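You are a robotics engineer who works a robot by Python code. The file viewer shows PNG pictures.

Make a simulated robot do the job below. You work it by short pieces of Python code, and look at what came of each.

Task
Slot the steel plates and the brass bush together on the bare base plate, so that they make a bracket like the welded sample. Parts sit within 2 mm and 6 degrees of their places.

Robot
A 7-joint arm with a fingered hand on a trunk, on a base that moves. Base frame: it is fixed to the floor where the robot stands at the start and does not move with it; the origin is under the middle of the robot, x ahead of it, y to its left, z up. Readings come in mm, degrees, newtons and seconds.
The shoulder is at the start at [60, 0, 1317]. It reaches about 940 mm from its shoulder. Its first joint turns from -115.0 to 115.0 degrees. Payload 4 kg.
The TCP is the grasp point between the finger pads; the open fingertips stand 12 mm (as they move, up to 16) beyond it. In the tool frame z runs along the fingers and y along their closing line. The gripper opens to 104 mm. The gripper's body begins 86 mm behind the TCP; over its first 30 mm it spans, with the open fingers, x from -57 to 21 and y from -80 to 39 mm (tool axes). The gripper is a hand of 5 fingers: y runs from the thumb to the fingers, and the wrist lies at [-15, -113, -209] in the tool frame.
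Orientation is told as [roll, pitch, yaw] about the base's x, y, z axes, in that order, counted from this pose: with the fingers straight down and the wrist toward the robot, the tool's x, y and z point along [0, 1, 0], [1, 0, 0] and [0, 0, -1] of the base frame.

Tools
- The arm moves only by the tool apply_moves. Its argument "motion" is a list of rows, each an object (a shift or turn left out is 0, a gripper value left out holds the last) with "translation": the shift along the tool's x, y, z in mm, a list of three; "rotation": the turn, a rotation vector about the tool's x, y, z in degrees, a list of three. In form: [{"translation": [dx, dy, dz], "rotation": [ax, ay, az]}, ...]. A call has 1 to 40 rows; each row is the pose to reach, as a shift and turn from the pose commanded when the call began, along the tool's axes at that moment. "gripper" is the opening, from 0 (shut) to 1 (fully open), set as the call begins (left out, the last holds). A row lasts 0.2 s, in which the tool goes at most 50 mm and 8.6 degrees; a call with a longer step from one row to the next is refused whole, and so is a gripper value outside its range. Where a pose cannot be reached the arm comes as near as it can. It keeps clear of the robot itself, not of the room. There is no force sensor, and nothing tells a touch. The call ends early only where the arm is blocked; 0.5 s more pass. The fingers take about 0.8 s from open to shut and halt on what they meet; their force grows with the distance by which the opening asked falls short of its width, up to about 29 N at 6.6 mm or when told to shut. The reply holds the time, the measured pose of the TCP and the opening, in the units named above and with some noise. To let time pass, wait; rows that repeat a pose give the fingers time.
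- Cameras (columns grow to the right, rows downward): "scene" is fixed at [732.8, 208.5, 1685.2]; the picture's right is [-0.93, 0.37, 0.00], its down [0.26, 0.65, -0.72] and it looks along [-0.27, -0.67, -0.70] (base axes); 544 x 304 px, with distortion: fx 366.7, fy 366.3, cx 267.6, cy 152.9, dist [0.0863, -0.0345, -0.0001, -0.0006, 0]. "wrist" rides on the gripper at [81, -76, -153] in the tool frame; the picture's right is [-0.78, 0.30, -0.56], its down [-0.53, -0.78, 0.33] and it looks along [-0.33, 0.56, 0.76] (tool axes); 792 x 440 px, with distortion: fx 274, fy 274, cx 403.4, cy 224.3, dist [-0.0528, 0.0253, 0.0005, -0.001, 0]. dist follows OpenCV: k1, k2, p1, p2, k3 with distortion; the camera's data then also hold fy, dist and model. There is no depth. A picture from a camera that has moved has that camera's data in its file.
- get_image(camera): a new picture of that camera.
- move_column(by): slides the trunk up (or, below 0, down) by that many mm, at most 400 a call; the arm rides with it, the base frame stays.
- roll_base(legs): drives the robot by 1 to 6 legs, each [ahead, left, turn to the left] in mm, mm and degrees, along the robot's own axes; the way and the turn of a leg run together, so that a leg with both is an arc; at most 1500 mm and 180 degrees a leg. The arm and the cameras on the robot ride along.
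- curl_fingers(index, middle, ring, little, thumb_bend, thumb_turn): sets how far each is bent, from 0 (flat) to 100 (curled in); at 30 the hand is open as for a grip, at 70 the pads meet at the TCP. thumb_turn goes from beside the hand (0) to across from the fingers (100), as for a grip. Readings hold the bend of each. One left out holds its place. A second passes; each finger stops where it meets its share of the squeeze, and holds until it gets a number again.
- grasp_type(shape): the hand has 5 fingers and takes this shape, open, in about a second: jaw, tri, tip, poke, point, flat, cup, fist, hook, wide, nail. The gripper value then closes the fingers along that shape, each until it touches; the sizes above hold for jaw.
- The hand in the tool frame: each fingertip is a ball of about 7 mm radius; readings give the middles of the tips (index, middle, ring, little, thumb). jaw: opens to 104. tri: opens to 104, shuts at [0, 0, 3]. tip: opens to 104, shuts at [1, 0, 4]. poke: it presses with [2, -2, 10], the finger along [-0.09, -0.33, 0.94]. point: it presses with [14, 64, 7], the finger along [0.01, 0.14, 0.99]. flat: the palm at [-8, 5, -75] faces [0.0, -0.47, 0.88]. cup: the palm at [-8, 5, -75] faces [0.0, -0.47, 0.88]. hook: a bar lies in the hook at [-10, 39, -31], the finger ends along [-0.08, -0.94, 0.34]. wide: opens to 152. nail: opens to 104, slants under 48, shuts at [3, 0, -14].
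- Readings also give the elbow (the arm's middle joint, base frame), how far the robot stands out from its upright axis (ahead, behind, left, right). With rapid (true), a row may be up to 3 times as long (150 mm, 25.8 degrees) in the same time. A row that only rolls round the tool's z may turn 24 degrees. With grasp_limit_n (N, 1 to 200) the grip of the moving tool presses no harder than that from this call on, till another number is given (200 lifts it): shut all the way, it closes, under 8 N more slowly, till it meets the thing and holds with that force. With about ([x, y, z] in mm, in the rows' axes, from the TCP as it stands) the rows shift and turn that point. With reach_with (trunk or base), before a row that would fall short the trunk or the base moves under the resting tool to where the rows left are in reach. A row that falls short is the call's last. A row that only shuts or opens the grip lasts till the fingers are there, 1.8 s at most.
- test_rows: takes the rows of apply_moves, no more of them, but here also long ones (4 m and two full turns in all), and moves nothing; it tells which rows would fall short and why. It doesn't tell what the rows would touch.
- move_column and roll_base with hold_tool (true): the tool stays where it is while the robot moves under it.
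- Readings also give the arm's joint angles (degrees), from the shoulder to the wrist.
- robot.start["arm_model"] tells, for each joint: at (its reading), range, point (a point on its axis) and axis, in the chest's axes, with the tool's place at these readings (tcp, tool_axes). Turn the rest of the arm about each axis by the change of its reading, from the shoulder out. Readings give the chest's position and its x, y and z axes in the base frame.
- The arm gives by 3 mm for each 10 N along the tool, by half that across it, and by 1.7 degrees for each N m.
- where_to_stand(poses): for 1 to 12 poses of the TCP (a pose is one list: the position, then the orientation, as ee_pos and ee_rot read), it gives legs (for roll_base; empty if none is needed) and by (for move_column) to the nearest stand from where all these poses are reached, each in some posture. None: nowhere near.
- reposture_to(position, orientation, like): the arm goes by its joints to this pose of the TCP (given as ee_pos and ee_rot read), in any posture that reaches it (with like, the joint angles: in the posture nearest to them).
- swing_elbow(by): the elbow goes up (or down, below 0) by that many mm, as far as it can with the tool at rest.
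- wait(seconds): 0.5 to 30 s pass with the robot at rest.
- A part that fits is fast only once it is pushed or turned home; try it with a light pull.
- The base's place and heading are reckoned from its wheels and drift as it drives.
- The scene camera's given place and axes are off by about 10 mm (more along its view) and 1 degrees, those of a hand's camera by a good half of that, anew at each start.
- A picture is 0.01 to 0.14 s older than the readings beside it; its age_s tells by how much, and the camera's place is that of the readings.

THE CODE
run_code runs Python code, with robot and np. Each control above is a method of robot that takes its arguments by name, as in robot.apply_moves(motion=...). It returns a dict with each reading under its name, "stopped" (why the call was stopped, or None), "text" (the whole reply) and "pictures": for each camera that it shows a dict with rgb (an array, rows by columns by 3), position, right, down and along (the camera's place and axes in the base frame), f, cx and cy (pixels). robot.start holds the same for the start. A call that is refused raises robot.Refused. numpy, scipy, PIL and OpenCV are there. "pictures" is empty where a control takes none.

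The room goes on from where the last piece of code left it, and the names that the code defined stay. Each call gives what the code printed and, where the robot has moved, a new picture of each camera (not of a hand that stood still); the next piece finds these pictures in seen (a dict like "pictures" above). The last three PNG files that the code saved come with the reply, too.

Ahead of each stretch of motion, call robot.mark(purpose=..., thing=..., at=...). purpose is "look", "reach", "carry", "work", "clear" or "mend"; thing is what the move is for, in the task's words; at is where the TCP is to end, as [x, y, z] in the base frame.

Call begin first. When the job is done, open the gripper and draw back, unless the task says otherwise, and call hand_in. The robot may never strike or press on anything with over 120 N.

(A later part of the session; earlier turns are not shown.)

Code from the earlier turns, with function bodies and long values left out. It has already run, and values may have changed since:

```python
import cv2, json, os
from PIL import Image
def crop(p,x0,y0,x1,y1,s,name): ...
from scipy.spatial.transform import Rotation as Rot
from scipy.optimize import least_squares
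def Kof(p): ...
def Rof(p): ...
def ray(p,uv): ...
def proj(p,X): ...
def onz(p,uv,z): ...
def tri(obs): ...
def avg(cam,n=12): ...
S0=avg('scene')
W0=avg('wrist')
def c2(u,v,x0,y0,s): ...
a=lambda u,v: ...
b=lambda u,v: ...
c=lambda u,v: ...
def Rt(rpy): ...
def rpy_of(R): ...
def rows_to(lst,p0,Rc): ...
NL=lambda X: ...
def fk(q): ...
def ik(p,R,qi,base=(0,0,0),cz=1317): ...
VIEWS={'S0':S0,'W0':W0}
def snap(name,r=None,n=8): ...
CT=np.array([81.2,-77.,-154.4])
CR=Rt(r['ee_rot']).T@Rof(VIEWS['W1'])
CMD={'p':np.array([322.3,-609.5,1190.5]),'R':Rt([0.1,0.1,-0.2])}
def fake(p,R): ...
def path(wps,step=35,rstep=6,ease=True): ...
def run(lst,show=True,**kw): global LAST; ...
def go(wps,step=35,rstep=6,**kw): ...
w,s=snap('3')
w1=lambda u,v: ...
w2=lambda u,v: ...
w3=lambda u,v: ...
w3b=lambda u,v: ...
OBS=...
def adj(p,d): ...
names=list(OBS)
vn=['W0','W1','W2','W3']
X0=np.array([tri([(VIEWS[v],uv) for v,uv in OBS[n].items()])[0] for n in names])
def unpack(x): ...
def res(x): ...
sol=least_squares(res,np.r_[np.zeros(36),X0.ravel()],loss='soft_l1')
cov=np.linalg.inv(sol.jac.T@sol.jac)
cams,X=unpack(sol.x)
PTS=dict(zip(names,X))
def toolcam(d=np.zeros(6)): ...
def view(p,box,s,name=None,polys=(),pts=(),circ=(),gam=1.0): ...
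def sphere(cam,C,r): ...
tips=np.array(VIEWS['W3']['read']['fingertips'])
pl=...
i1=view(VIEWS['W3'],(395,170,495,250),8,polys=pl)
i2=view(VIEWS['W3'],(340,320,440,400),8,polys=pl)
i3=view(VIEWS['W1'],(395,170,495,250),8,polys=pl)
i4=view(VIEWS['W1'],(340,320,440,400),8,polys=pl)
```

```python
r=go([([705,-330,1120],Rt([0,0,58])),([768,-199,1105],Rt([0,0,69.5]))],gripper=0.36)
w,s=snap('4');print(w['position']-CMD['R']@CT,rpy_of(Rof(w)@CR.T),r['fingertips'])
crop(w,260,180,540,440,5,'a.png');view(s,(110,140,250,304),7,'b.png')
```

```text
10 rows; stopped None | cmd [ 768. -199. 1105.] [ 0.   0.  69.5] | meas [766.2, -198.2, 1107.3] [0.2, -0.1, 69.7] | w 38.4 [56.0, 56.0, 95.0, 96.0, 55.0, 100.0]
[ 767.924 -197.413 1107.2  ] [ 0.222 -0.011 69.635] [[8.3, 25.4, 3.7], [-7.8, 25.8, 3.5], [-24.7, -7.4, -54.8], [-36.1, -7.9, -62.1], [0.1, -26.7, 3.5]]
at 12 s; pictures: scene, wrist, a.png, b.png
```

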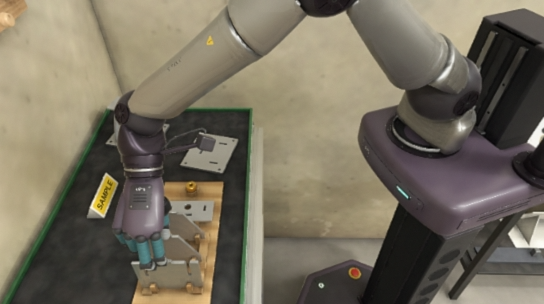

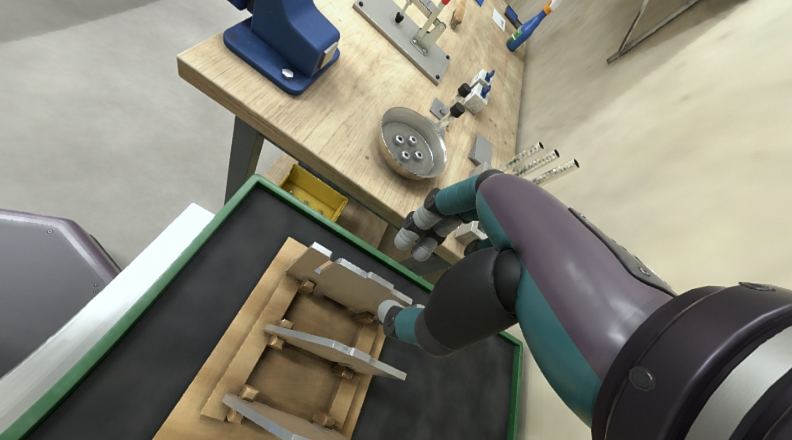

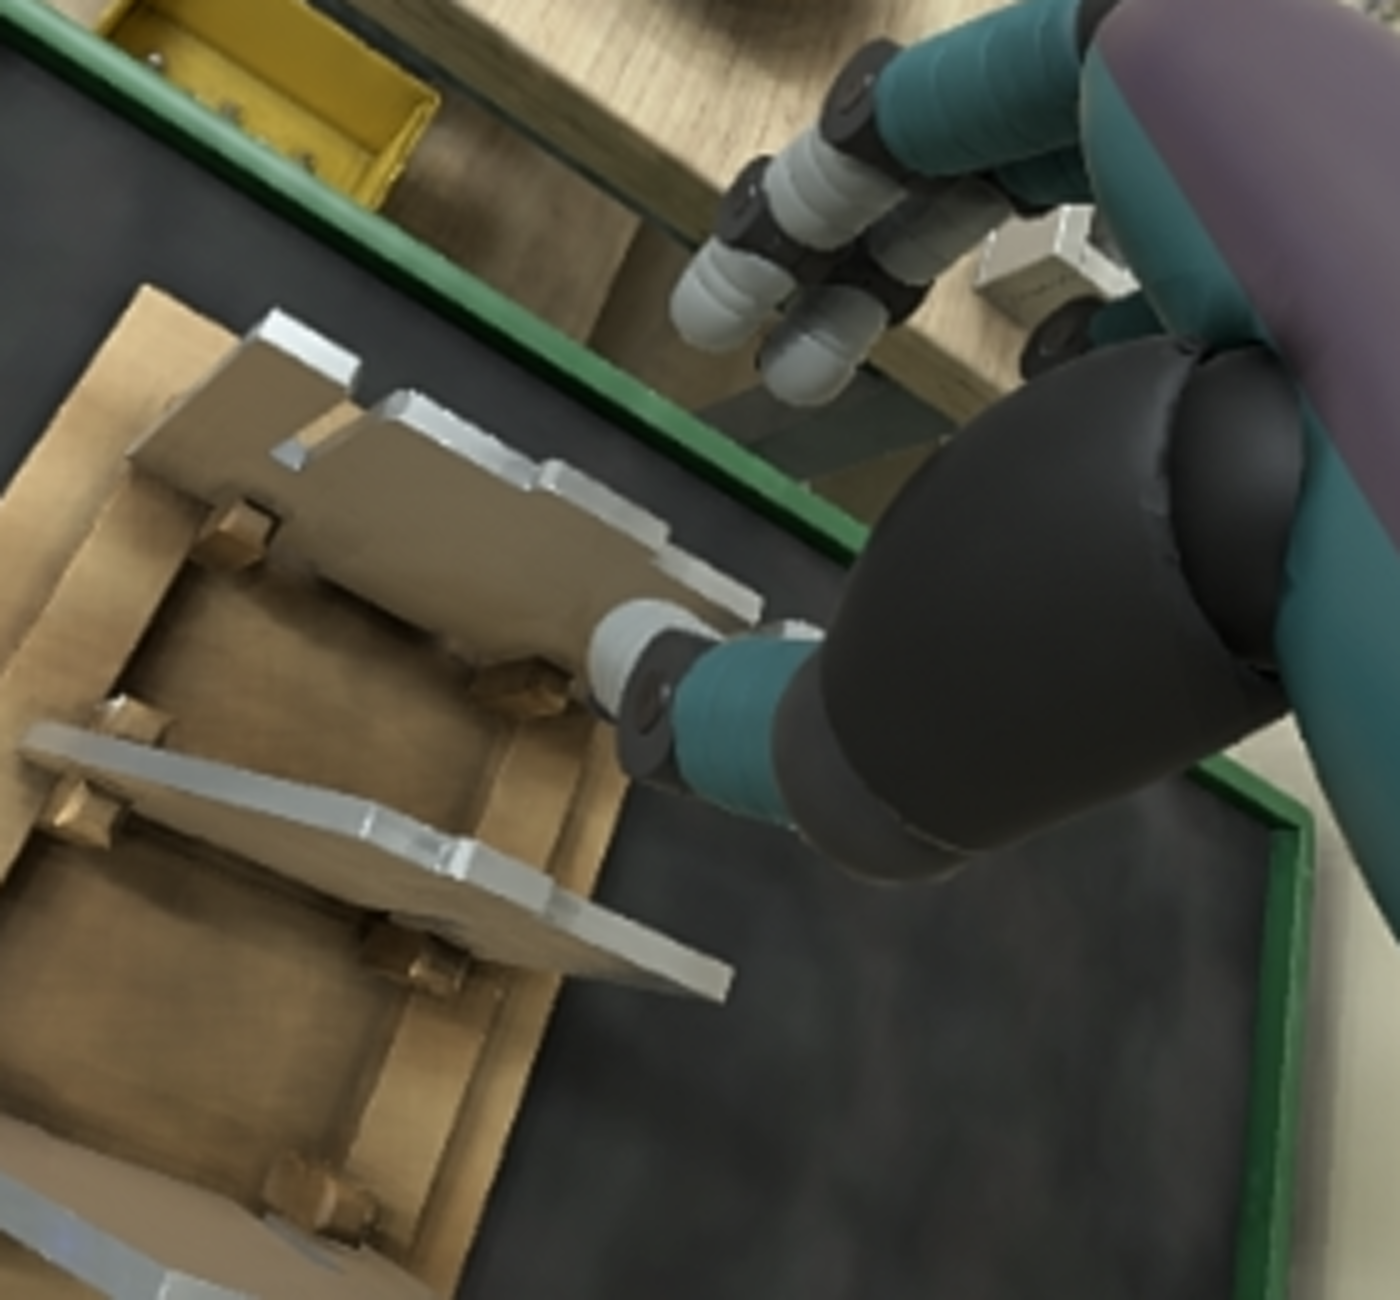

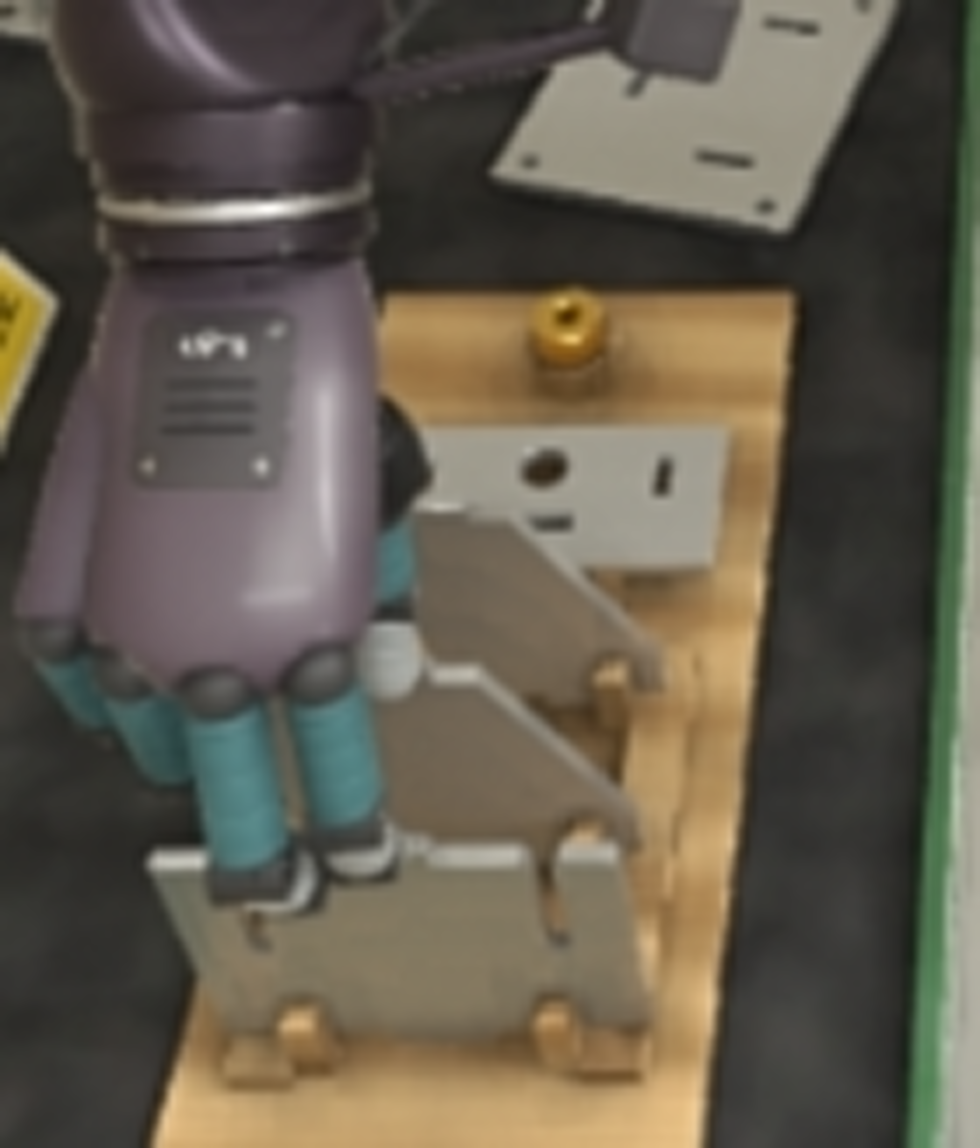

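```python
w4=lambda u,v:c2(u,v,260,180,5)
OBS['w_r']['W4']=w4(267,320);OBS['w_tab']['W4']=w4(604,502);OBS['g2_bk']['W4']=w4(729,985);OBS['g2_tab']['W4']=w4(507,876);OBS['g2_fr']['W4']=w4(369,819)
vn=['W0','W1','W2','W3','W4'];NV=12+6*len(vn)
TIPOBS=[([8.3,58.3,3.6],c2(158,300,395,170,8),.7),([-9.2,59,4.3],c2(287,393,395,170,8),.7),([0,-59.4,2],c2(246,368,340,320,8),1.2),([8.3,25.4,3.7],w4(713,307),.6),([-7.8,25.8,3.5],w4(804,362),.6),([.1,-26.7,3.5],w4(645,658),.8)]
def unpack(x):
    cams={'S0':adj(S0,x[6:12])}
    for i,v in enumerate(vn): cams[v]=adj(adj(VIEWS[v],x[12+6*i:18+6*i]),x[:6])
    return cams,x[NV:].reshape(-1,3)
def res(x):
    cams,X=unpack(x);o=[x[:3]/4,x[3:6]/.5,x[6:9]/10,x[9:12]/1]
    for i in range(len(vn)): s_=(2 if i==0 else .5);o+=[x[12+6*i:15+6*i]/s_,x[15+6*i:18+6*i]/.1]
    for v in cams:
        idx=[j for j,n in enumerate(names) if v in OBS[n]]
        o.append(((proj(cams[v],X[idx])-[OBS[names[j]][v] for j in idx])/.3).ravel())
    for g in('b_','t_'):
        z=X[[j for j,n in enumerate(names) if n.startswith(g)],2];o.append((z-z.mean())/.2)
    tc=toolcam(x[:6])
    for P_,uv,s_ in TIPOBS:o.append((proj(tc,P_)-uv)/s_)
    return np.concatenate(o)
sol=least_squares(res,np.r_[np.zeros(NV),X.ravel()],loss='soft_l1');print(sol.cost,sol.x[:NV].reshape(-1,6),sol.fun[-12:])
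cov=np.linalg.inv(sol.jac.T@sol.jac);print(np.sqrt(np.diag(cov))[:12])
cams,X=unpack(sol.x);PTS=dict(zip(names,X))
for n in names:print(n,PTS[n].round(1))
def rect(cam,O,e1,e2,ar,br,s=6,grid=10,gam=1.):
    A,B=np.meshgrid(np.arange(ar[0],ar[1],1/s),np.arange(br[1],br[0],-1/s))
    uv=proj(cam,O+A.reshape(-1,1)*e1+B.reshape(-1,1)*e2).reshape(*A.shape,2).astype(np.float32)
    im=cv2.remap(cam['rgb'],uv[...,0],uv[...,1],cv2.INTER_CUBIC)
    if gam!=1: im=(255*(im/255.)**gam).astype(np.uint8)
    if grid:
        for a_ in range(int(np.ceil(ar[0]/grid))*grid,int(ar[1]),grid):
            for b_ in range(int(np.ceil(br[0]/grid))*grid,int(br[1]),grid):
                cv2.circle(im,(int((a_-ar[0])*s),int((br[1]-b_)*s)),3 if a_==0 or b_==0 else 1,(255,0,0),-1)
    return im
az=lambda d:np.array([np.cos(np.radians(d)),np.sin(np.radians(d)),0]);EZ=np.array([0,0,1.])
wc=(PTS['w_l']+PTS['w_r'])/2;e1=az(-20.2);n_=az(69.8)
ims=[rect(cams[v],wc+n_*o,e1,EZ,(-70,70),(-105,15),4,gam=.7) for v,o in(('W3',-3),('W4',-3),('S0',3))]
Image.fromarray(np.hstack(ims)).save('a.png')
ims=[rect(cams[v],PTS['g1_bk']+n_*o,e1,EZ,(-125,15),(-105,15),4,gam=.7) for v,o in(('W3',-3),('W2',-3),('W0',-3))]
Image.fromarray(np.hstack(ims)).save('b.png')
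```

```text
60.08446568017948 [[ 0.003  1.769 -0.704  0.435 -0.214 -0.1  ]
 [ 1.898 -1.922 12.2    0.585 -0.216 -1.045]
 [ 2.324 -0.197 -0.005 -0.015  0.004  0.   ]
 [-0.061  0.065 -0.034  0.004  0.003 -0.053]
 [-0.172 -0.113 -0.139 -0.027 -0.068  0.014]
 [ 0.205  0.138 -0.066  0.038  0.044  0.029]
 [-0.03   0.038  0.211  0.003  0.004 -0.006]] [ 0.659  0.733  0.195  0.543  0.54  -0.209  0.38  -0.864 -1.947 -1.655 -0.572  1.103]
[0.702 0.616 1.277 0.127 0.177 0.13  3.152 3.325 3.18  0.184 0.198 0.216]
b_c1 [ 592.9 -464.2  971.1]
b_c2 [ 690.3 -533.3  971.1]
b_c3 [ 609.8 -647.   971. ]
b_c4 [ 512.2 -578.4  971.1]
b_h1 [ 596.8 -479.1  971. ]
b_h2 [ 675.2 -534.   971. ]
b_h3 [ 605.9 -631.8  971. ]
b_h4 [ 527.6 -577.3  971. ]
b_sA [ 605.1 -509.5  971. ]
b_sB [ 558.8 -575.   971. ]
b_sW [ 620.8 -570.5  971.1]
bush [ 680.6 -427.9  996.9]
t_h [ 701.5 -372.9  985.8]
t_c1 [ 639.3 -368.7  985.7]
t_c2 [ 750.8 -410.1  985.8]
t_c3 [ 659.2 -314.8  985.7]
t_c4 [ 772.4 -356.7  985.8]
t_s1 [ 665.5 -355.1  985.8]
t_s2 [ 739.9 -382.8  985.8]
t_sW [ 709.  -351.1  985.8]
r_c1 [ 598.3 -434.3  968.9]
r_c2 [ 738.3 -486.4  968.5]
g1_bk [ 776.6 -315.  1067.8]
g1_tab [ 736.1 -298.  1071.8]
g1_fr [ 718.  -291.6 1066.7]
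g2_bk [ 795.9 -263.2 1067.4]
g2_tab [ 754.7 -247.6 1073.8]
g2_fr [ 736.5 -240.9 1068. ]
w_l [ 824.5 -214.6 1067.7]
w_r [ 713.  -174.  1068.3]
w_tab [ 767.9 -194.2 1073.1]
at 12 s; pictures: a.png, b.png
```

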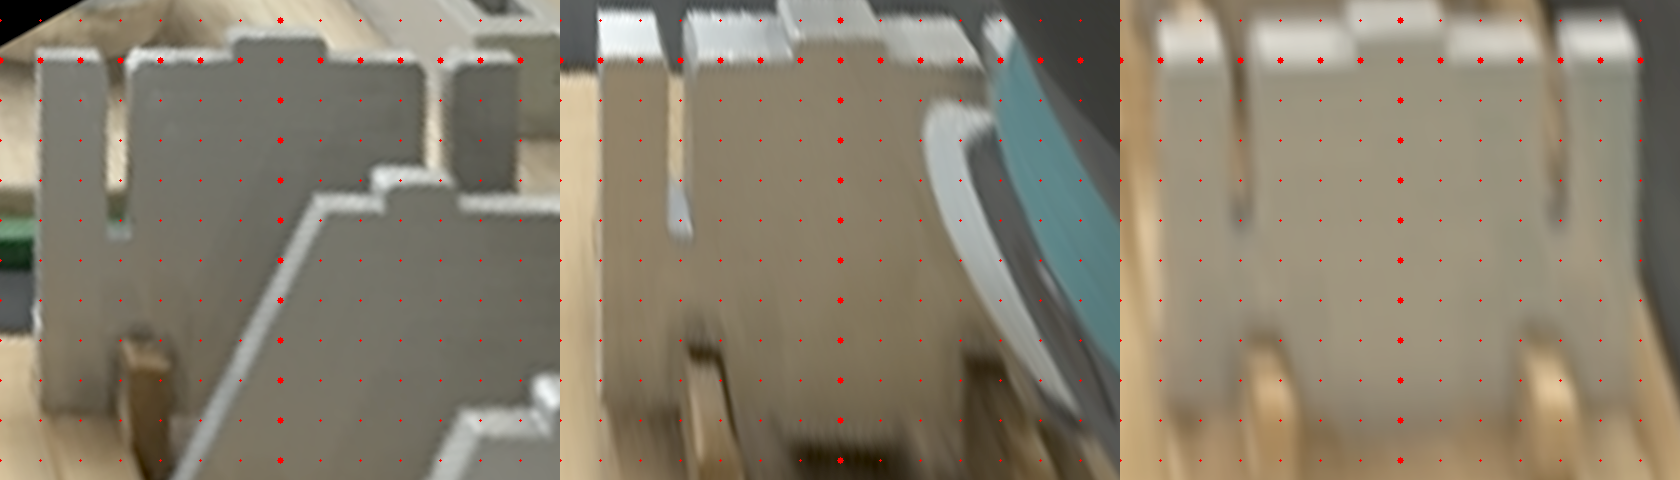

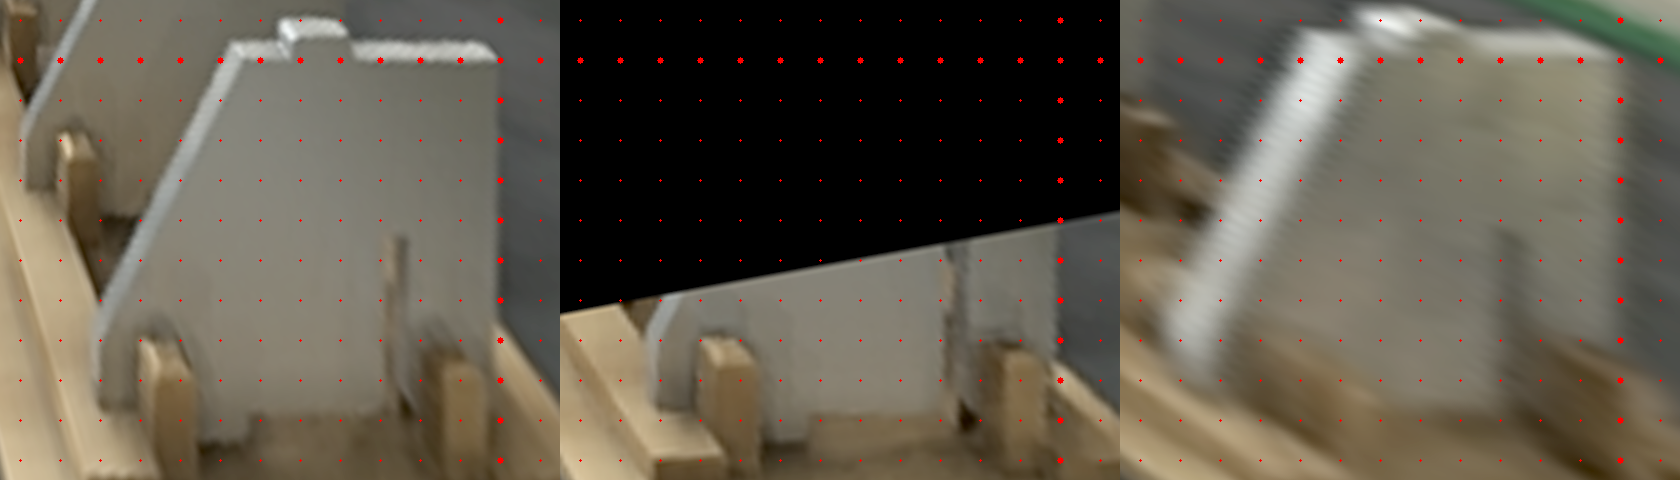

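```python
src=r'''
from scipy.ndimage import map_coordinates, gaussian_filter
from scipy.spatial import cKDTree
def rectl(ca,cb,la,lb): return np.array([[ca-la/2,cb-lb/2],[ca-la/2,cb+lb/2],[ca+la/2,cb+lb/2],[ca+la/2,cb-lb/2]])
def circl(ca,cb,r,n=16,cw=True):
    t=np.arange(n)*2*np.pi/n*(-1 if cw else 1);r=r*(1+(np.pi/n)**2/3);return np.c_[ca+r*np.cos(t),cb+r*np.sin(t)]
def geom(kind,D):
    """loops (outer ccw, holes cw), c0, c1, and the map from (a,b,c) to the part's axes"""
    g=D['gv'];H=D['H'];ch=1.2;s=D['slit']/2;cs=2.
    if kind=='web':
        W=D['wW']/2;bt=D['wbt']/2;tt=D['wtt']/2;hb=D['hb'];ht=D['ht'];m=H/2-.4
        L=[(-W,0),(-bt,0),(-bt,-hb+ch),(-bt+ch,-hb),(bt-ch,-hb),(bt,-hb+ch),(bt,0),(W,0),(W,H),(g+s+cs,H),(g+s,H-cs),(g+s,m),(g-s,m),(g-s,H-cs),(g-s-cs,H),(tt,H),(tt,H+ht-ch),(tt-ch,H+ht),(-tt+ch,H+ht),(-tt,H+ht-ch),(-tt,H),(-g+s+cs,H),(-g+s,H-cs),(-g+s,m),(-g-s,m),(-g-s,H-cs),(-g-s-cs,H),(-W,H)]
        return [np.array(L)],-D['t']/2,D['t']/2,MV
    if kind=='gus':
        b0=-D['gb']-D['gbt']/2;b1=-D['gb']+D['gbt']/2;t0=-D['gt']-D['gtt']/2;t1=-D['gt']+D['gtt']/2;hb=D['hb'];ht=D['ht'];m=H/2+.4
        L=[(-D['gtoe'],0),(b0,0),(b0,-hb+ch),(b0+ch,-hb),(b1-ch,-hb),(b1,-hb+ch),(b1,0),(-s-cs,0),(-s,cs),(-s,m),(s,m),(s,cs),(s+cs,0),(D['gbk'],0),(D['gbk'],H),(t1,H),(t1,H+ht-ch),(t1-ch,H+ht),(t0+ch,H+ht),(t0,H+ht-ch),(t0,H),(-D['gfr'],H),(-D['gtoe'],D['gth'])]
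        return [np.array(L)],-D['t']/2,D['t']/2,MV
    if kind=='base':  # x toward the back, origin on the top face in the web's slot
        u=-D['bu'];k=D['bh']
        Ls=[rectl(u,0,D['bL'],D['bW'])[::-1],rectl(0,0,D['sw'],D['swl']),rectl(-D['gb'],g,D['sgl'],D['sw']),rectl(-D['gb'],-g,D['sgl'],D['sw'])]
        Ls+=[circl(u+i*(D['bL']/2-k),j*(D['bW']/2-k),D['bhr'],10) for i in(-1,1) for j in(-1,1)]
        return Ls,-D['bt'],0,np.eye(3)
    if kind=='top':  # origin on the under face in the web's slot
        Ls=[rectl(-D['tu'],0,D['tL'],D['tW'])[::-1],rectl(0,0,D['tsw'],D['tswl']),rectl(-D['gt'],g,D['tsgl'],D['tsw']),rectl(-D['gt'],-g,D['tsgl'],D['tsw']),circl(-D['th'],0,D['thr'],16)]
        return Ls,0,D['tt'],np.eye(3)
    if kind=='bush':  # origin under the head
        return [circl(0,0,D['ur'],20,False),circl(0,0,D['uri'],12)],0,D['uh'],np.eye(3)
MV=np.array([[1,0,0],[0,0,-1.],[0,1,0]])
def verts(kind,D):
    Ls,c0,c1,M=geom(kind,D);A=np.vstack(Ls);n=len(A)
    return np.vstack([np.c_[A,np.full(n,c0)],np.c_[A,np.full(n,c1)]])@M.T
def edges(kind,D):
    Ls,c0,c1,M=geom(kind,D);n=sum(map(len,Ls));E=[];o=0
    for li,L in enumerate(Ls):
        m=len(L);d=np.roll(L,-1,0)-L;N=np.c_[d[:,1],-d[:,0],np.zeros(m)];N/=np.linalg.norm(N,axis=1)[:,None]
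        for i in range(m):
            j=(i+1)%m
            E.append((o+i,o+j,M@N[i],M@[0,0,-1.],'f',li));E.append((n+o+i,n+o+j,M@N[i],M@[0,0,1.],'f',li))
            E.append((o+i,n+o+i,M@N[i-1],M@N[i],'v' if N[i-1]@N[i]<.75 else 's',li))
        o+=m
    return E
def inloops(Ls,P):
    ins=np.zeros(len(P),bool)
    for L in Ls:
        A=L;B=np.roll(L,-1,0);y=P[:,1:2]
        with np.errstate(all='ignore'): c=((A[:,1]>y)!=(B[:,1]>y))&(P[:,0:1]<(B[:,0]-A[:,0])*(y-A[:,1])/(B[:,1]-A[:,1])+A[:,0])
        ins^=(c.sum(1)%2==1)
    return ins
def occluded(C,X,parts,D):
    occ=np.zeros(len(X),bool)
    for kind,(p,R) in parts.values():
        Ls,c0,c1,M=geom(kind,D);Xl=(X-p)@R@M;Cl=(C-p)@R@M;d=Cl-Xl;d/=np.linalg.norm(d,axis=1)[:,None]
        with np.errstate(all='ignore'): ta=(c0+.08-Xl[:,2])/d[:,2];tb=(c1-.08-Xl[:,2])/d[:,2]
        lo=np.maximum(np.minimum(ta,tb),.4);hi=np.minimum(np.maximum(ta,tb),150);k=np.where(hi>lo)[0]
        for f in(0.0,.03,.1,.25,.5,.75,1):
            if len(k): occ[k]|=inloops(Ls,(Xl[k]+d[k]*(lo[k]+f*(hi[k]-lo[k]))[:,None])[:,:2])
    return occ
def samples(cam,parts,D,sp=1.5):
    S=[];C=cam['position']
    for name,(kind,(p,R)) in parts.items():
        V=verts(kind,D)@R.T+p
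        if ((V-C)@cam['along']).min()<25: continue
        if ((V-C)@cam['along']/np.linalg.norm(V-C,axis=1)).min()<.35: continue
        U=proj(cam,V)
        for ei,(i,j,n1,n2,ty,li) in enumerate(edges(kind,D)):
            v=C-(V[i]+V[j])/2;f1=(R@n1)@v>0;f2=(R@n2)@v>0
            if not(f1 or f2) or (ty=='s' and f1 and f2): continue
            m=max(1,int(np.linalg.norm(U[i]-U[j])/sp))
            for f in(np.arange(m)+.5)/m: S.append((name,i,j,f,ei,f1!=f2,li,V[i]*(1-f)+V[j]*f,V[j]-V[i],(R@n1)*.06+(R@n2)*.06))
    if not S: return None
    o={k:np.array([s[i] for s in S]) for i,k in enumerate(('part','i','j','f','e','sil','loop','X','T','off'))}
    o['uv']=proj(cam,o['X']);t=proj(cam,o['X']+o['T']/np.linalg.norm(o['T'],axis=1)[:,None]*.1)-o['uv'];t/=np.linalg.norm(t,axis=1)[:,None]+1e-12
    o['t']=t;o['n']=np.c_[-t[:,1],t[:,0]];h,w=cam['rgb'].shape[:2]
    k=~occluded(C,o['X']+o['off'],parts,D)&(o['uv']>4).all(1)&(o['uv']<[w-5,h-5]).all(1)
    return {a:b[k] for a,b in o.items()}
def measure(cam,S,rad=1.5,gmin=4,sep=2.0):
    img=cam.get('f32',cam['rgb']).astype(np.float32);st=.25;off=np.arange(-rad-1,rad+1.01,st)
    if 'spl' not in cam:
        from scipy.ndimage import spline_filter
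        cam['spl']=[spline_filter(gaussian_filter(img[...,c],.45)) for c in range(3)]
    prof=0
    for tt in(-.7,0,.7):
        P=S['uv'][:,None]+S['n'][:,None]*off[None,:,None]+S['t'][:,None]*tt
        prof=prof+np.stack([map_coordinates(cam['spl'][c],[P[...,1],P[...,0]],order=3,prefilter=False,mode='nearest') for c in range(3)],-1)/3
    G=(prof[:,4:]-prof[:,:-4]);g=np.sqrt((G**2).mean(-1));oo=off[2:-2]
    pk=(g[:,1:-1]>=g[:,:-2])&(g[:,1:-1]>g[:,2:])&(abs(oo[1:-1])<=rad)
    sc=np.where(pk,g[:,1:-1]*np.exp(-.5*(oo[1:-1]/(rad*.8))**2),0);k=sc.argmax(1)+1;I=np.arange(len(k))
    a,b,c=g[I,k-1],g[I,k],g[I,k+1];d=oo[k]+st*np.clip(.5*(a-c)/(a-2*b+c-1e-9),-.5,.5)
    ok=(sc.max(1)>0)&(b>gmin)&(b>.6*g.max(1))
    tr=cKDTree(S['uv'])
    for i,nb in enumerate(tr.query_ball_point(S['uv'],sep+.6)):
        nb=np.array(nb);dd=S['uv'][nb]-S['uv'][i]
        if ((abs(dd@S['n'][i])>.45)&(abs(dd@S['n'][i])<sep)&(abs(dd@S['t'][i])<1.1)).any(): ok[i]=False
    if 'mask' in cam: ok&=~cam['mask'][S['uv'][:,1].round().astype(int),S['uv'][:,0].round().astype(int)]
    S=dict(S);S['m']=S['uv']+S['n']*d[:,None];S['d']=d;S['g']=b;S['sg']=np.sign(G[I,k].mean(-1));S['ok']=ok
    return S
def pose(v): return np.array(v[:3],float),Rot.from_euler('xyz',v[3:6],degrees=True).as_matrix()
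def vec(p,R): return np.r_[p,Rot.from_matrix(R).as_euler('xyz',degrees=True)]
def fit(PAR,free,scene,views,rads=(2.5,1.5,1.2),extra=None,use=None,verbose=True,fs=.35,sig=.5):
    """PAR: name->array; free: name->(prior mean or None, sigma array, 0 = fixed); scene(PAR,v)->(cam,parts,D)"""
    keys=[];mu=[];sg=[]
    for k,(m,s) in free.items():
        cur=np.atleast_1d(PAR[k]).astype(float);m=cur if m is None else np.broadcast_to(m,cur.shape);s=np.broadcast_to(s,cur.shape)
        for i in range(len(cur)):
            if s[i]>0: keys.append((k,i));mu.append(m[i]);sg.append(s[i])
    mu=np.array(mu);sg=np.array(sg)
    def setx(x):
        Q={k:(np.array(v,float) if np.ndim(v) else float(v)) for k,v in PAR.items()}
        for (k,i),v in zip(keys,x):
            if np.ndim(Q[k]):Q[k][i]=v
            else:Q[k]=v
        return Q
    x=np.array([np.atleast_1d(PAR[k])[i] for k,i in keys],float)
    for rad in rads:
        Q=setx(x);MS={}
        for v in views:
            cam,parts,D=scene(Q,v);S=samples(cam,parts,D)
            if S is None or not len(S['uv']): continue
            S=measure(cam,S,rad)
            if 'spl' in cam: VIEWS[v]['spl']=cam['spl']
            if use: S['ok']&=use(v,S,parts)
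            MS[v]={a:b[S['ok']] for a,b in S.items()}
        def eres(x):
            Q=setx(x);o=[];vc={}
            for v,S in MS.items():
                cam,parts,D=scene(Q,v);X=np.zeros((len(S['f']),3))
                for name,(kind,(p,R)) in parts.items():
                    k=S['part']==name
                    if k.any():
                        if kind not in vc: vc[kind]=verts(kind,D)
                        V=vc[kind];f=S['f'][k][:,None];X[k]=(V[S['i'][k]]*(1-f)+V[S['j'][k]]*f)@R.T+p
                o.append(((proj(cam,X)-S['m'])*S['n']).sum(1)-S['sg']*Q['bias'+v[0]] if len(X) else np.zeros(0))
            return np.concatenate(o)
        wt=np.concatenate([np.minimum(1,S['g']/15) for S in MS.values()])/sig
        ex=(lambda x:extra(setx(x))) if extra else (lambda x:np.zeros(0))
        r0=eres(x);e0=ex(x);I=np.eye(len(x))*1e-3
        J=np.array([(eres(x+d)-r0)/1e-3 for d in I]).T;Je=np.array([(ex(x+d)-e0)/1e-3 for d in I]).T.reshape(len(e0),len(x));dx=np.zeros(len(x))
        for it in range(25):
            r=r0+J@dx;c=max(fs,rad*.7**it);w=wt**2/(1+(r/c)**2)**1.5
            A=J.T@(J*w[:,None])+np.diag(1/sg**2)+Je.T@Je
            dx=-np.linalg.solve(A,J.T@(w*r0)+(x-mu)/sg**2+Je.T@e0)
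        x=x+dx
    Q=setx(x);r=eres(x);sd=np.sqrt(np.diag(np.linalg.inv(A)));o=0
    for v,S in MS.items():
        S['r']=r[o:o+len(S['f'])];o+=len(S['f'])
        if verbose: print(v,len(S['r']),'med %.2f'%np.median(abs(S['r'])),end='; ')
    if verbose:
        print()
        print(', '.join('%s %.2f(%.2f)'%(k,Q[k],s) for (k,i),s in zip(keys,sd) if not np.ndim(Q[k])))
        for k in free:
            if np.ndim(Q[k]): print(k,Q[k].round(2),np.array([s for (kk,i),s in zip(keys,sd) if kk==k]).round(2))
    return Q,MS
def overlay(PAR,scene,v,box,s,name=None,MS=None,gam=.8):
    cam,parts,D=scene(PAR,v);im=view(cam,box,s,gam=gam);S=samples(cam,parts,D,sp=1.0)
    T=lambda uv:np.round((uv-box[:2]+.5)*s-.5).astype(int)
    if S is not None:
        for q in T(S['uv']): cv2.circle(im,(int(q[0]),int(q[1])),1,(255,0,0),-1)
    if MS and v in MS:
        for q in T(MS[v]['m']): cv2.circle(im,(int(q[0]),int(q[1])),1,(0,255,0),-1)
    if name: Image.fromarray(im).save(name)
    return im
'''
exec(src)
DIM=dict(gv=40,H=88,slit=5.8,wW=119.5,wbt=30,wtt=23,hb=7.5,ht=6,t=5,gb=48.2,gbt=22,gt=18.3,gtt=15.5,gtoe=74.3,gbk=25,gfr=38,gth=20,
 bu=24.3,bh=11,bL=119.5,bW=139.5,sw=6,swl=31,sgl=23,bhr=3.5,bt=8,tu=11.5,tL=57.5,tW=119.5,tsw=6,tswl=24.5,tsgl=17,th=23,thr=8,tt=5,ur=10.5,uri=4,uh=12)
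PAR=dict(DIM);PAR.update(biasW=0.,biasS=0.,he=sol.x[:6].copy(),sc=sol.x[6:12].copy())
for i,v in enumerate(vn):PAR['d'+v]=sol.x[12+6*i:18+6*i].copy()
PAR['base']=np.r_[PTS['b_sW'],0,0,-35.3];PAR['top']=np.r_[PTS['t_sW']-[0,0,5],0,0,69.6]
PAR['web']=np.r_[wc-[0,0,88],0,0,-20.1];PAR['g1']=np.r_[PTS['g1_bk']-25.5*e1-[0,0,88],0,0,-20.5];PAR['g2']=np.r_[PTS['g2_bk']-25*e1-[0,0,88],0,0,-20.5]
PAR['bush']=np.r_[PTS['bush']-[0,0,12],0,0,0]
KIND={'base':'base','top':'top','web':'web','g1':'gus','g2':'gus','bush':'bush'}
def camof(Q,v):
    if v[0]=='S': return adj(VIEWS[v],Q['sc'])
    return adj(adj(VIEWS[v],Q['d'+v]) if 'd'+v in Q else VIEWS[v],Q['he'])
def scene0(Q,v): return camof(Q,v),{n:(k,pose(Q[n])) for n,k in KIND.items()},Q
def setmask(v,polys):
    m=np.zeros(VIEWS[v]['rgb'].shape[:2],np.uint8)
    for q in polys: cv2.fillPoly(m,[np.array(q,np.int32)],1)
    VIEWS[v]['mask']=m>0
BODY=[(475,168),(505,168),(580,205),(680,290),(792,275),(792,440),(585,440),(590,400),(550,380),(517,325),(470,345),(440,358),(415,345),(410,318),(440,275),(470,248),(465,235)]
for v in('W0','W1','W2','W3'):setmask(v,[BODY,[(404,200),(440,180),(480,168),(490,250),(425,232),(404,215)],[(355,360),(380,332),(415,315),(440,358),(378,388),(355,385)]])
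setmask('W4',[BODY,[(391,238),(428,188),(480,168),(480,225),(425,264),(395,253)],[(375,305),(385,296),(425,305),(425,348),(383,339)]])
overlay(PAR,scene0,'W3',(290,0,440,280),5,'a.png');overlay(PAR,scene0,'W4',(220,230,430,440),6,'b.png');overlay(PAR,scene0,'W2',(250,0,440,290),5,'c.png');
```

```text
at 12 s; pictures: a.png, b.png, c.png
```

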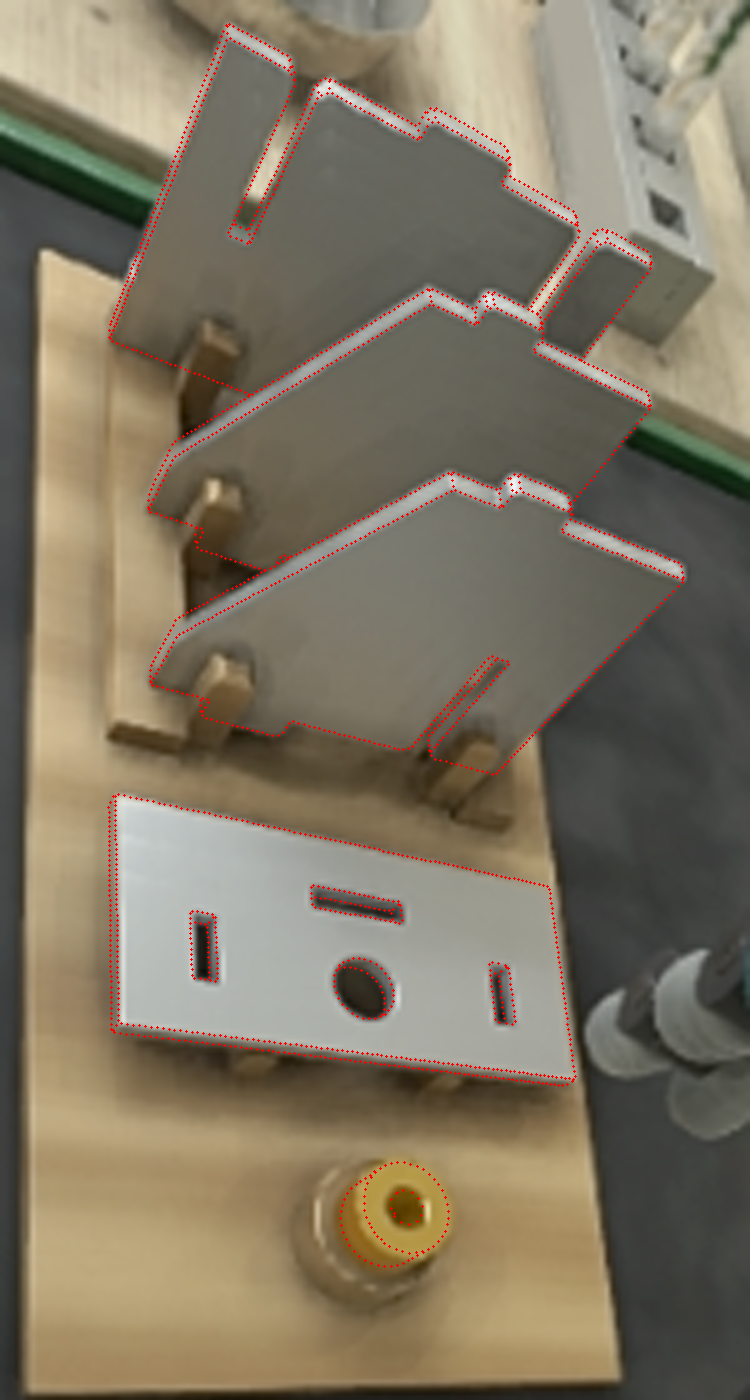

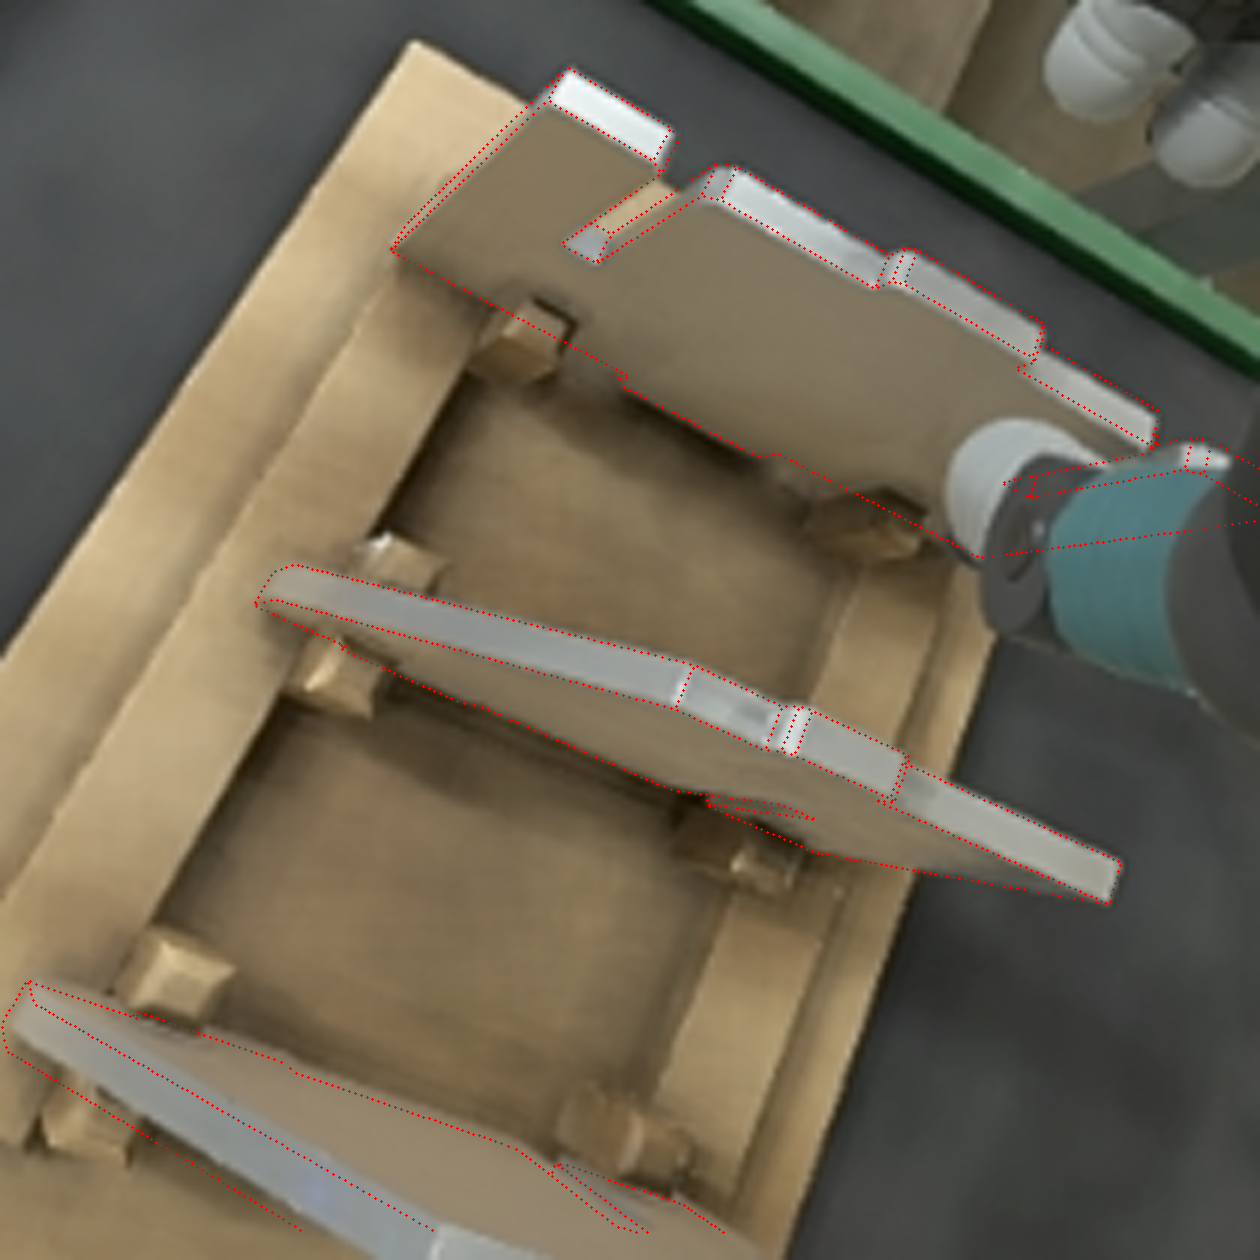

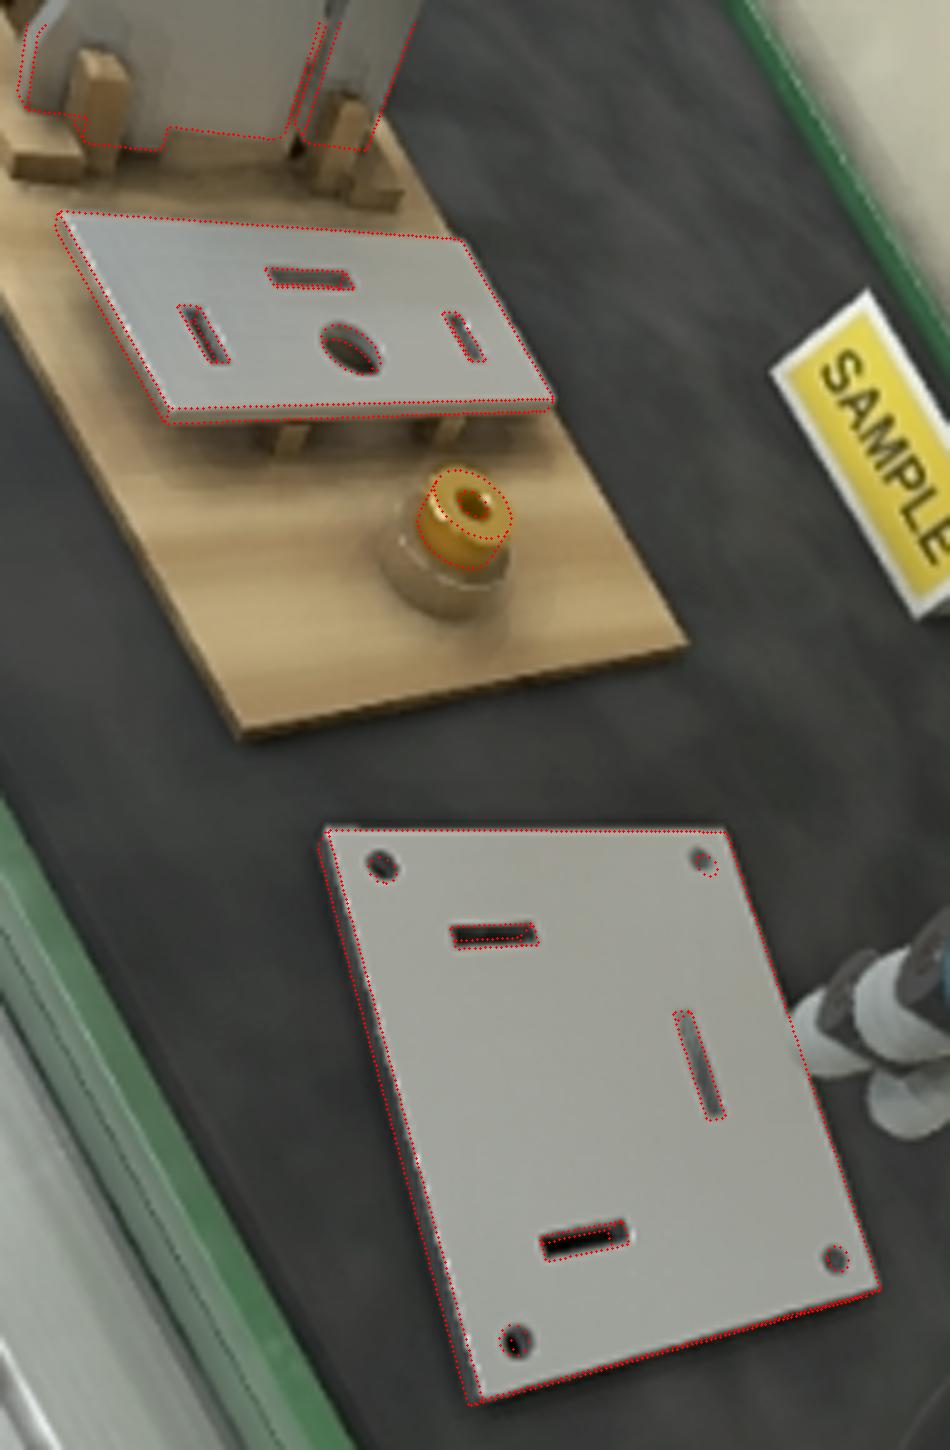

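```python
import time
def tipres(Q):
    tc=toolcam(Q['he']);return np.concatenate([(proj(tc,P_)-uv)/s_ for P_,uv,s_ in TIPOBS])
def freeall(vs):
    F={k:(DIM[k],1.0) for k in DIM}
    F.update(biasW=(0,.3),biasS=(0,.3),he=(np.zeros(6),[4,4,4,.5,.5,.5]),sc=(np.zeros(6),[10,10,15,1,1,1]))
    for v in vs:
        if v[0]=='W':
            PAR.setdefault('d'+v,np.zeros(6));F['d'+v]=(np.zeros(6),[2,2,2,.15,.15,.15] if v=='W0' else [.4,.4,.4,.06,.06,.06])
    return F
F=freeall(vn)
for n in('base','top'):F[n]=(None,[20,20,20,0,0,5])
for n in('web','g1','g2'):F[n]=(None,[20,20,20,2,0,5])
F['bush']=(None,[20,20,20,0,0,0])
t0=time.time()
PAR,MS=fit(PAR,F,scene0,['S0']+vn,rads=(3,2,1.3,1.2),extra=tipres);print(time.time()-t0,tipres(PAR))
overlay(PAR,scene0,'W3',(290,0,440,280),5,'a.png',MS);overlay(PAR,scene0,'W4',(220,230,430,440),6,'b.png',MS);overlay(PAR,scene0,'S0',(120,125,250,300),7,'c.png',MS);
```

```text
S0 392 med 0.12; W0 358 med 0.07; W1 552 med 0.09; W2 888 med 0.10; W3 1031 med 0.08; W4 629 med 0.08; 
gv 39.90(0.08), H 89.37(0.25), slit 5.88(0.16), wW 119.35(0.42), wbt 29.89(0.95), wtt 23.28(0.76), hb 7.08(0.24), ht 5.92(0.12), t 4.89(0.05), gb 48.45(0.21), gbt 22.11(0.73), gt 18.72(0.38), gtt 15.36(0.76), gtoe 74.02(0.24), gbk 25.06(0.20), gfr 38.47(0.24), gth 18.21(0.40), bu 24.96(0.10), bh 11.03(0.11), bL 119.92(0.24), bW 139.93(0.25), sw 5.73(0.11), swl 31.47(0.57), sgl 23.32(0.36), bhr 3.63(0.13), bt 0.16(0.12), tu 12.06(0.17), tL 57.55(0.18), tW 120.30(0.31), tsw 5.41(0.23), tswl 24.35(0.83), tsgl 16.99(0.72), th 22.96(0.25), thr 8.31(0.14), tt 5.04(0.16), ur 11.90(0.11), uri 4.81(0.15), uh 12.80(0.39), biasW 0.04(0.02), biasS 0.13(0.04)
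he [-0.25  0.57 -1.39  0.15 -0.18 -0.12] [0.33 0.37 1.   0.07 0.07 0.08]
sc [ 5.81 -3.34 11.21  0.48 -0.41 -0.89] [2.56 2.19 1.94 0.11 0.15 0.17]
dW0 [ 2.   -1.71  0.32 -0.03  0.04 -0.12] [1.12 1.09 1.   0.09 0.09 0.07]
dW1 [ 0.09 -0.08 -0.07  0.04  0.   -0.02] [0.34 0.34 0.35 0.05 0.05 0.04]
dW2 [-0.34 -0.01  0.11 -0.02 -0.05  0.03] [0.3  0.3  0.28 0.04 0.05 0.04]
dW3 [ 0.17  0.05 -0.23 -0.01  0.05  0.02] [0.29 0.3  0.27 0.04 0.05 0.04]
dW4 [-0.09  0.1   0.1  -0.   -0.01 -0.01] [0.37 0.36 0.35 0.05 0.06 0.05]
base [ 621.45 -570.58  970.07    0.      0.    -35.13] [0.9  0.44 1.19 0.09]
top [ 709.48 -351.5   979.93    0.      0.     69.34] [0.82 0.44 1.18 0.14]
web [ 768.56 -194.97  977.54   -0.1     0.    -20.8 ] [0.81 0.59 1.21 0.12 0.13]
g1 [ 752.88 -306.47  977.67   -0.09    0.    -20.75] [0.85 0.48 1.18 0.08 0.11]
g2 [ 772.36 -255.14  977.52   -0.14    0.    -20.77] [0.85 0.54 1.19 0.09 0.11]
bush [ 680.69 -428.19  982.7     0.      0.      0.  ] [0.87 0.38 1.23]
6.625352144241333 [ 0.847  0.979  0.295  0.691  0.918 -0.414  0.686 -0.535 -1.767 -1.457 -0.212  1.126]
at 12 s; pictures: a.png, b.png, c.png
```

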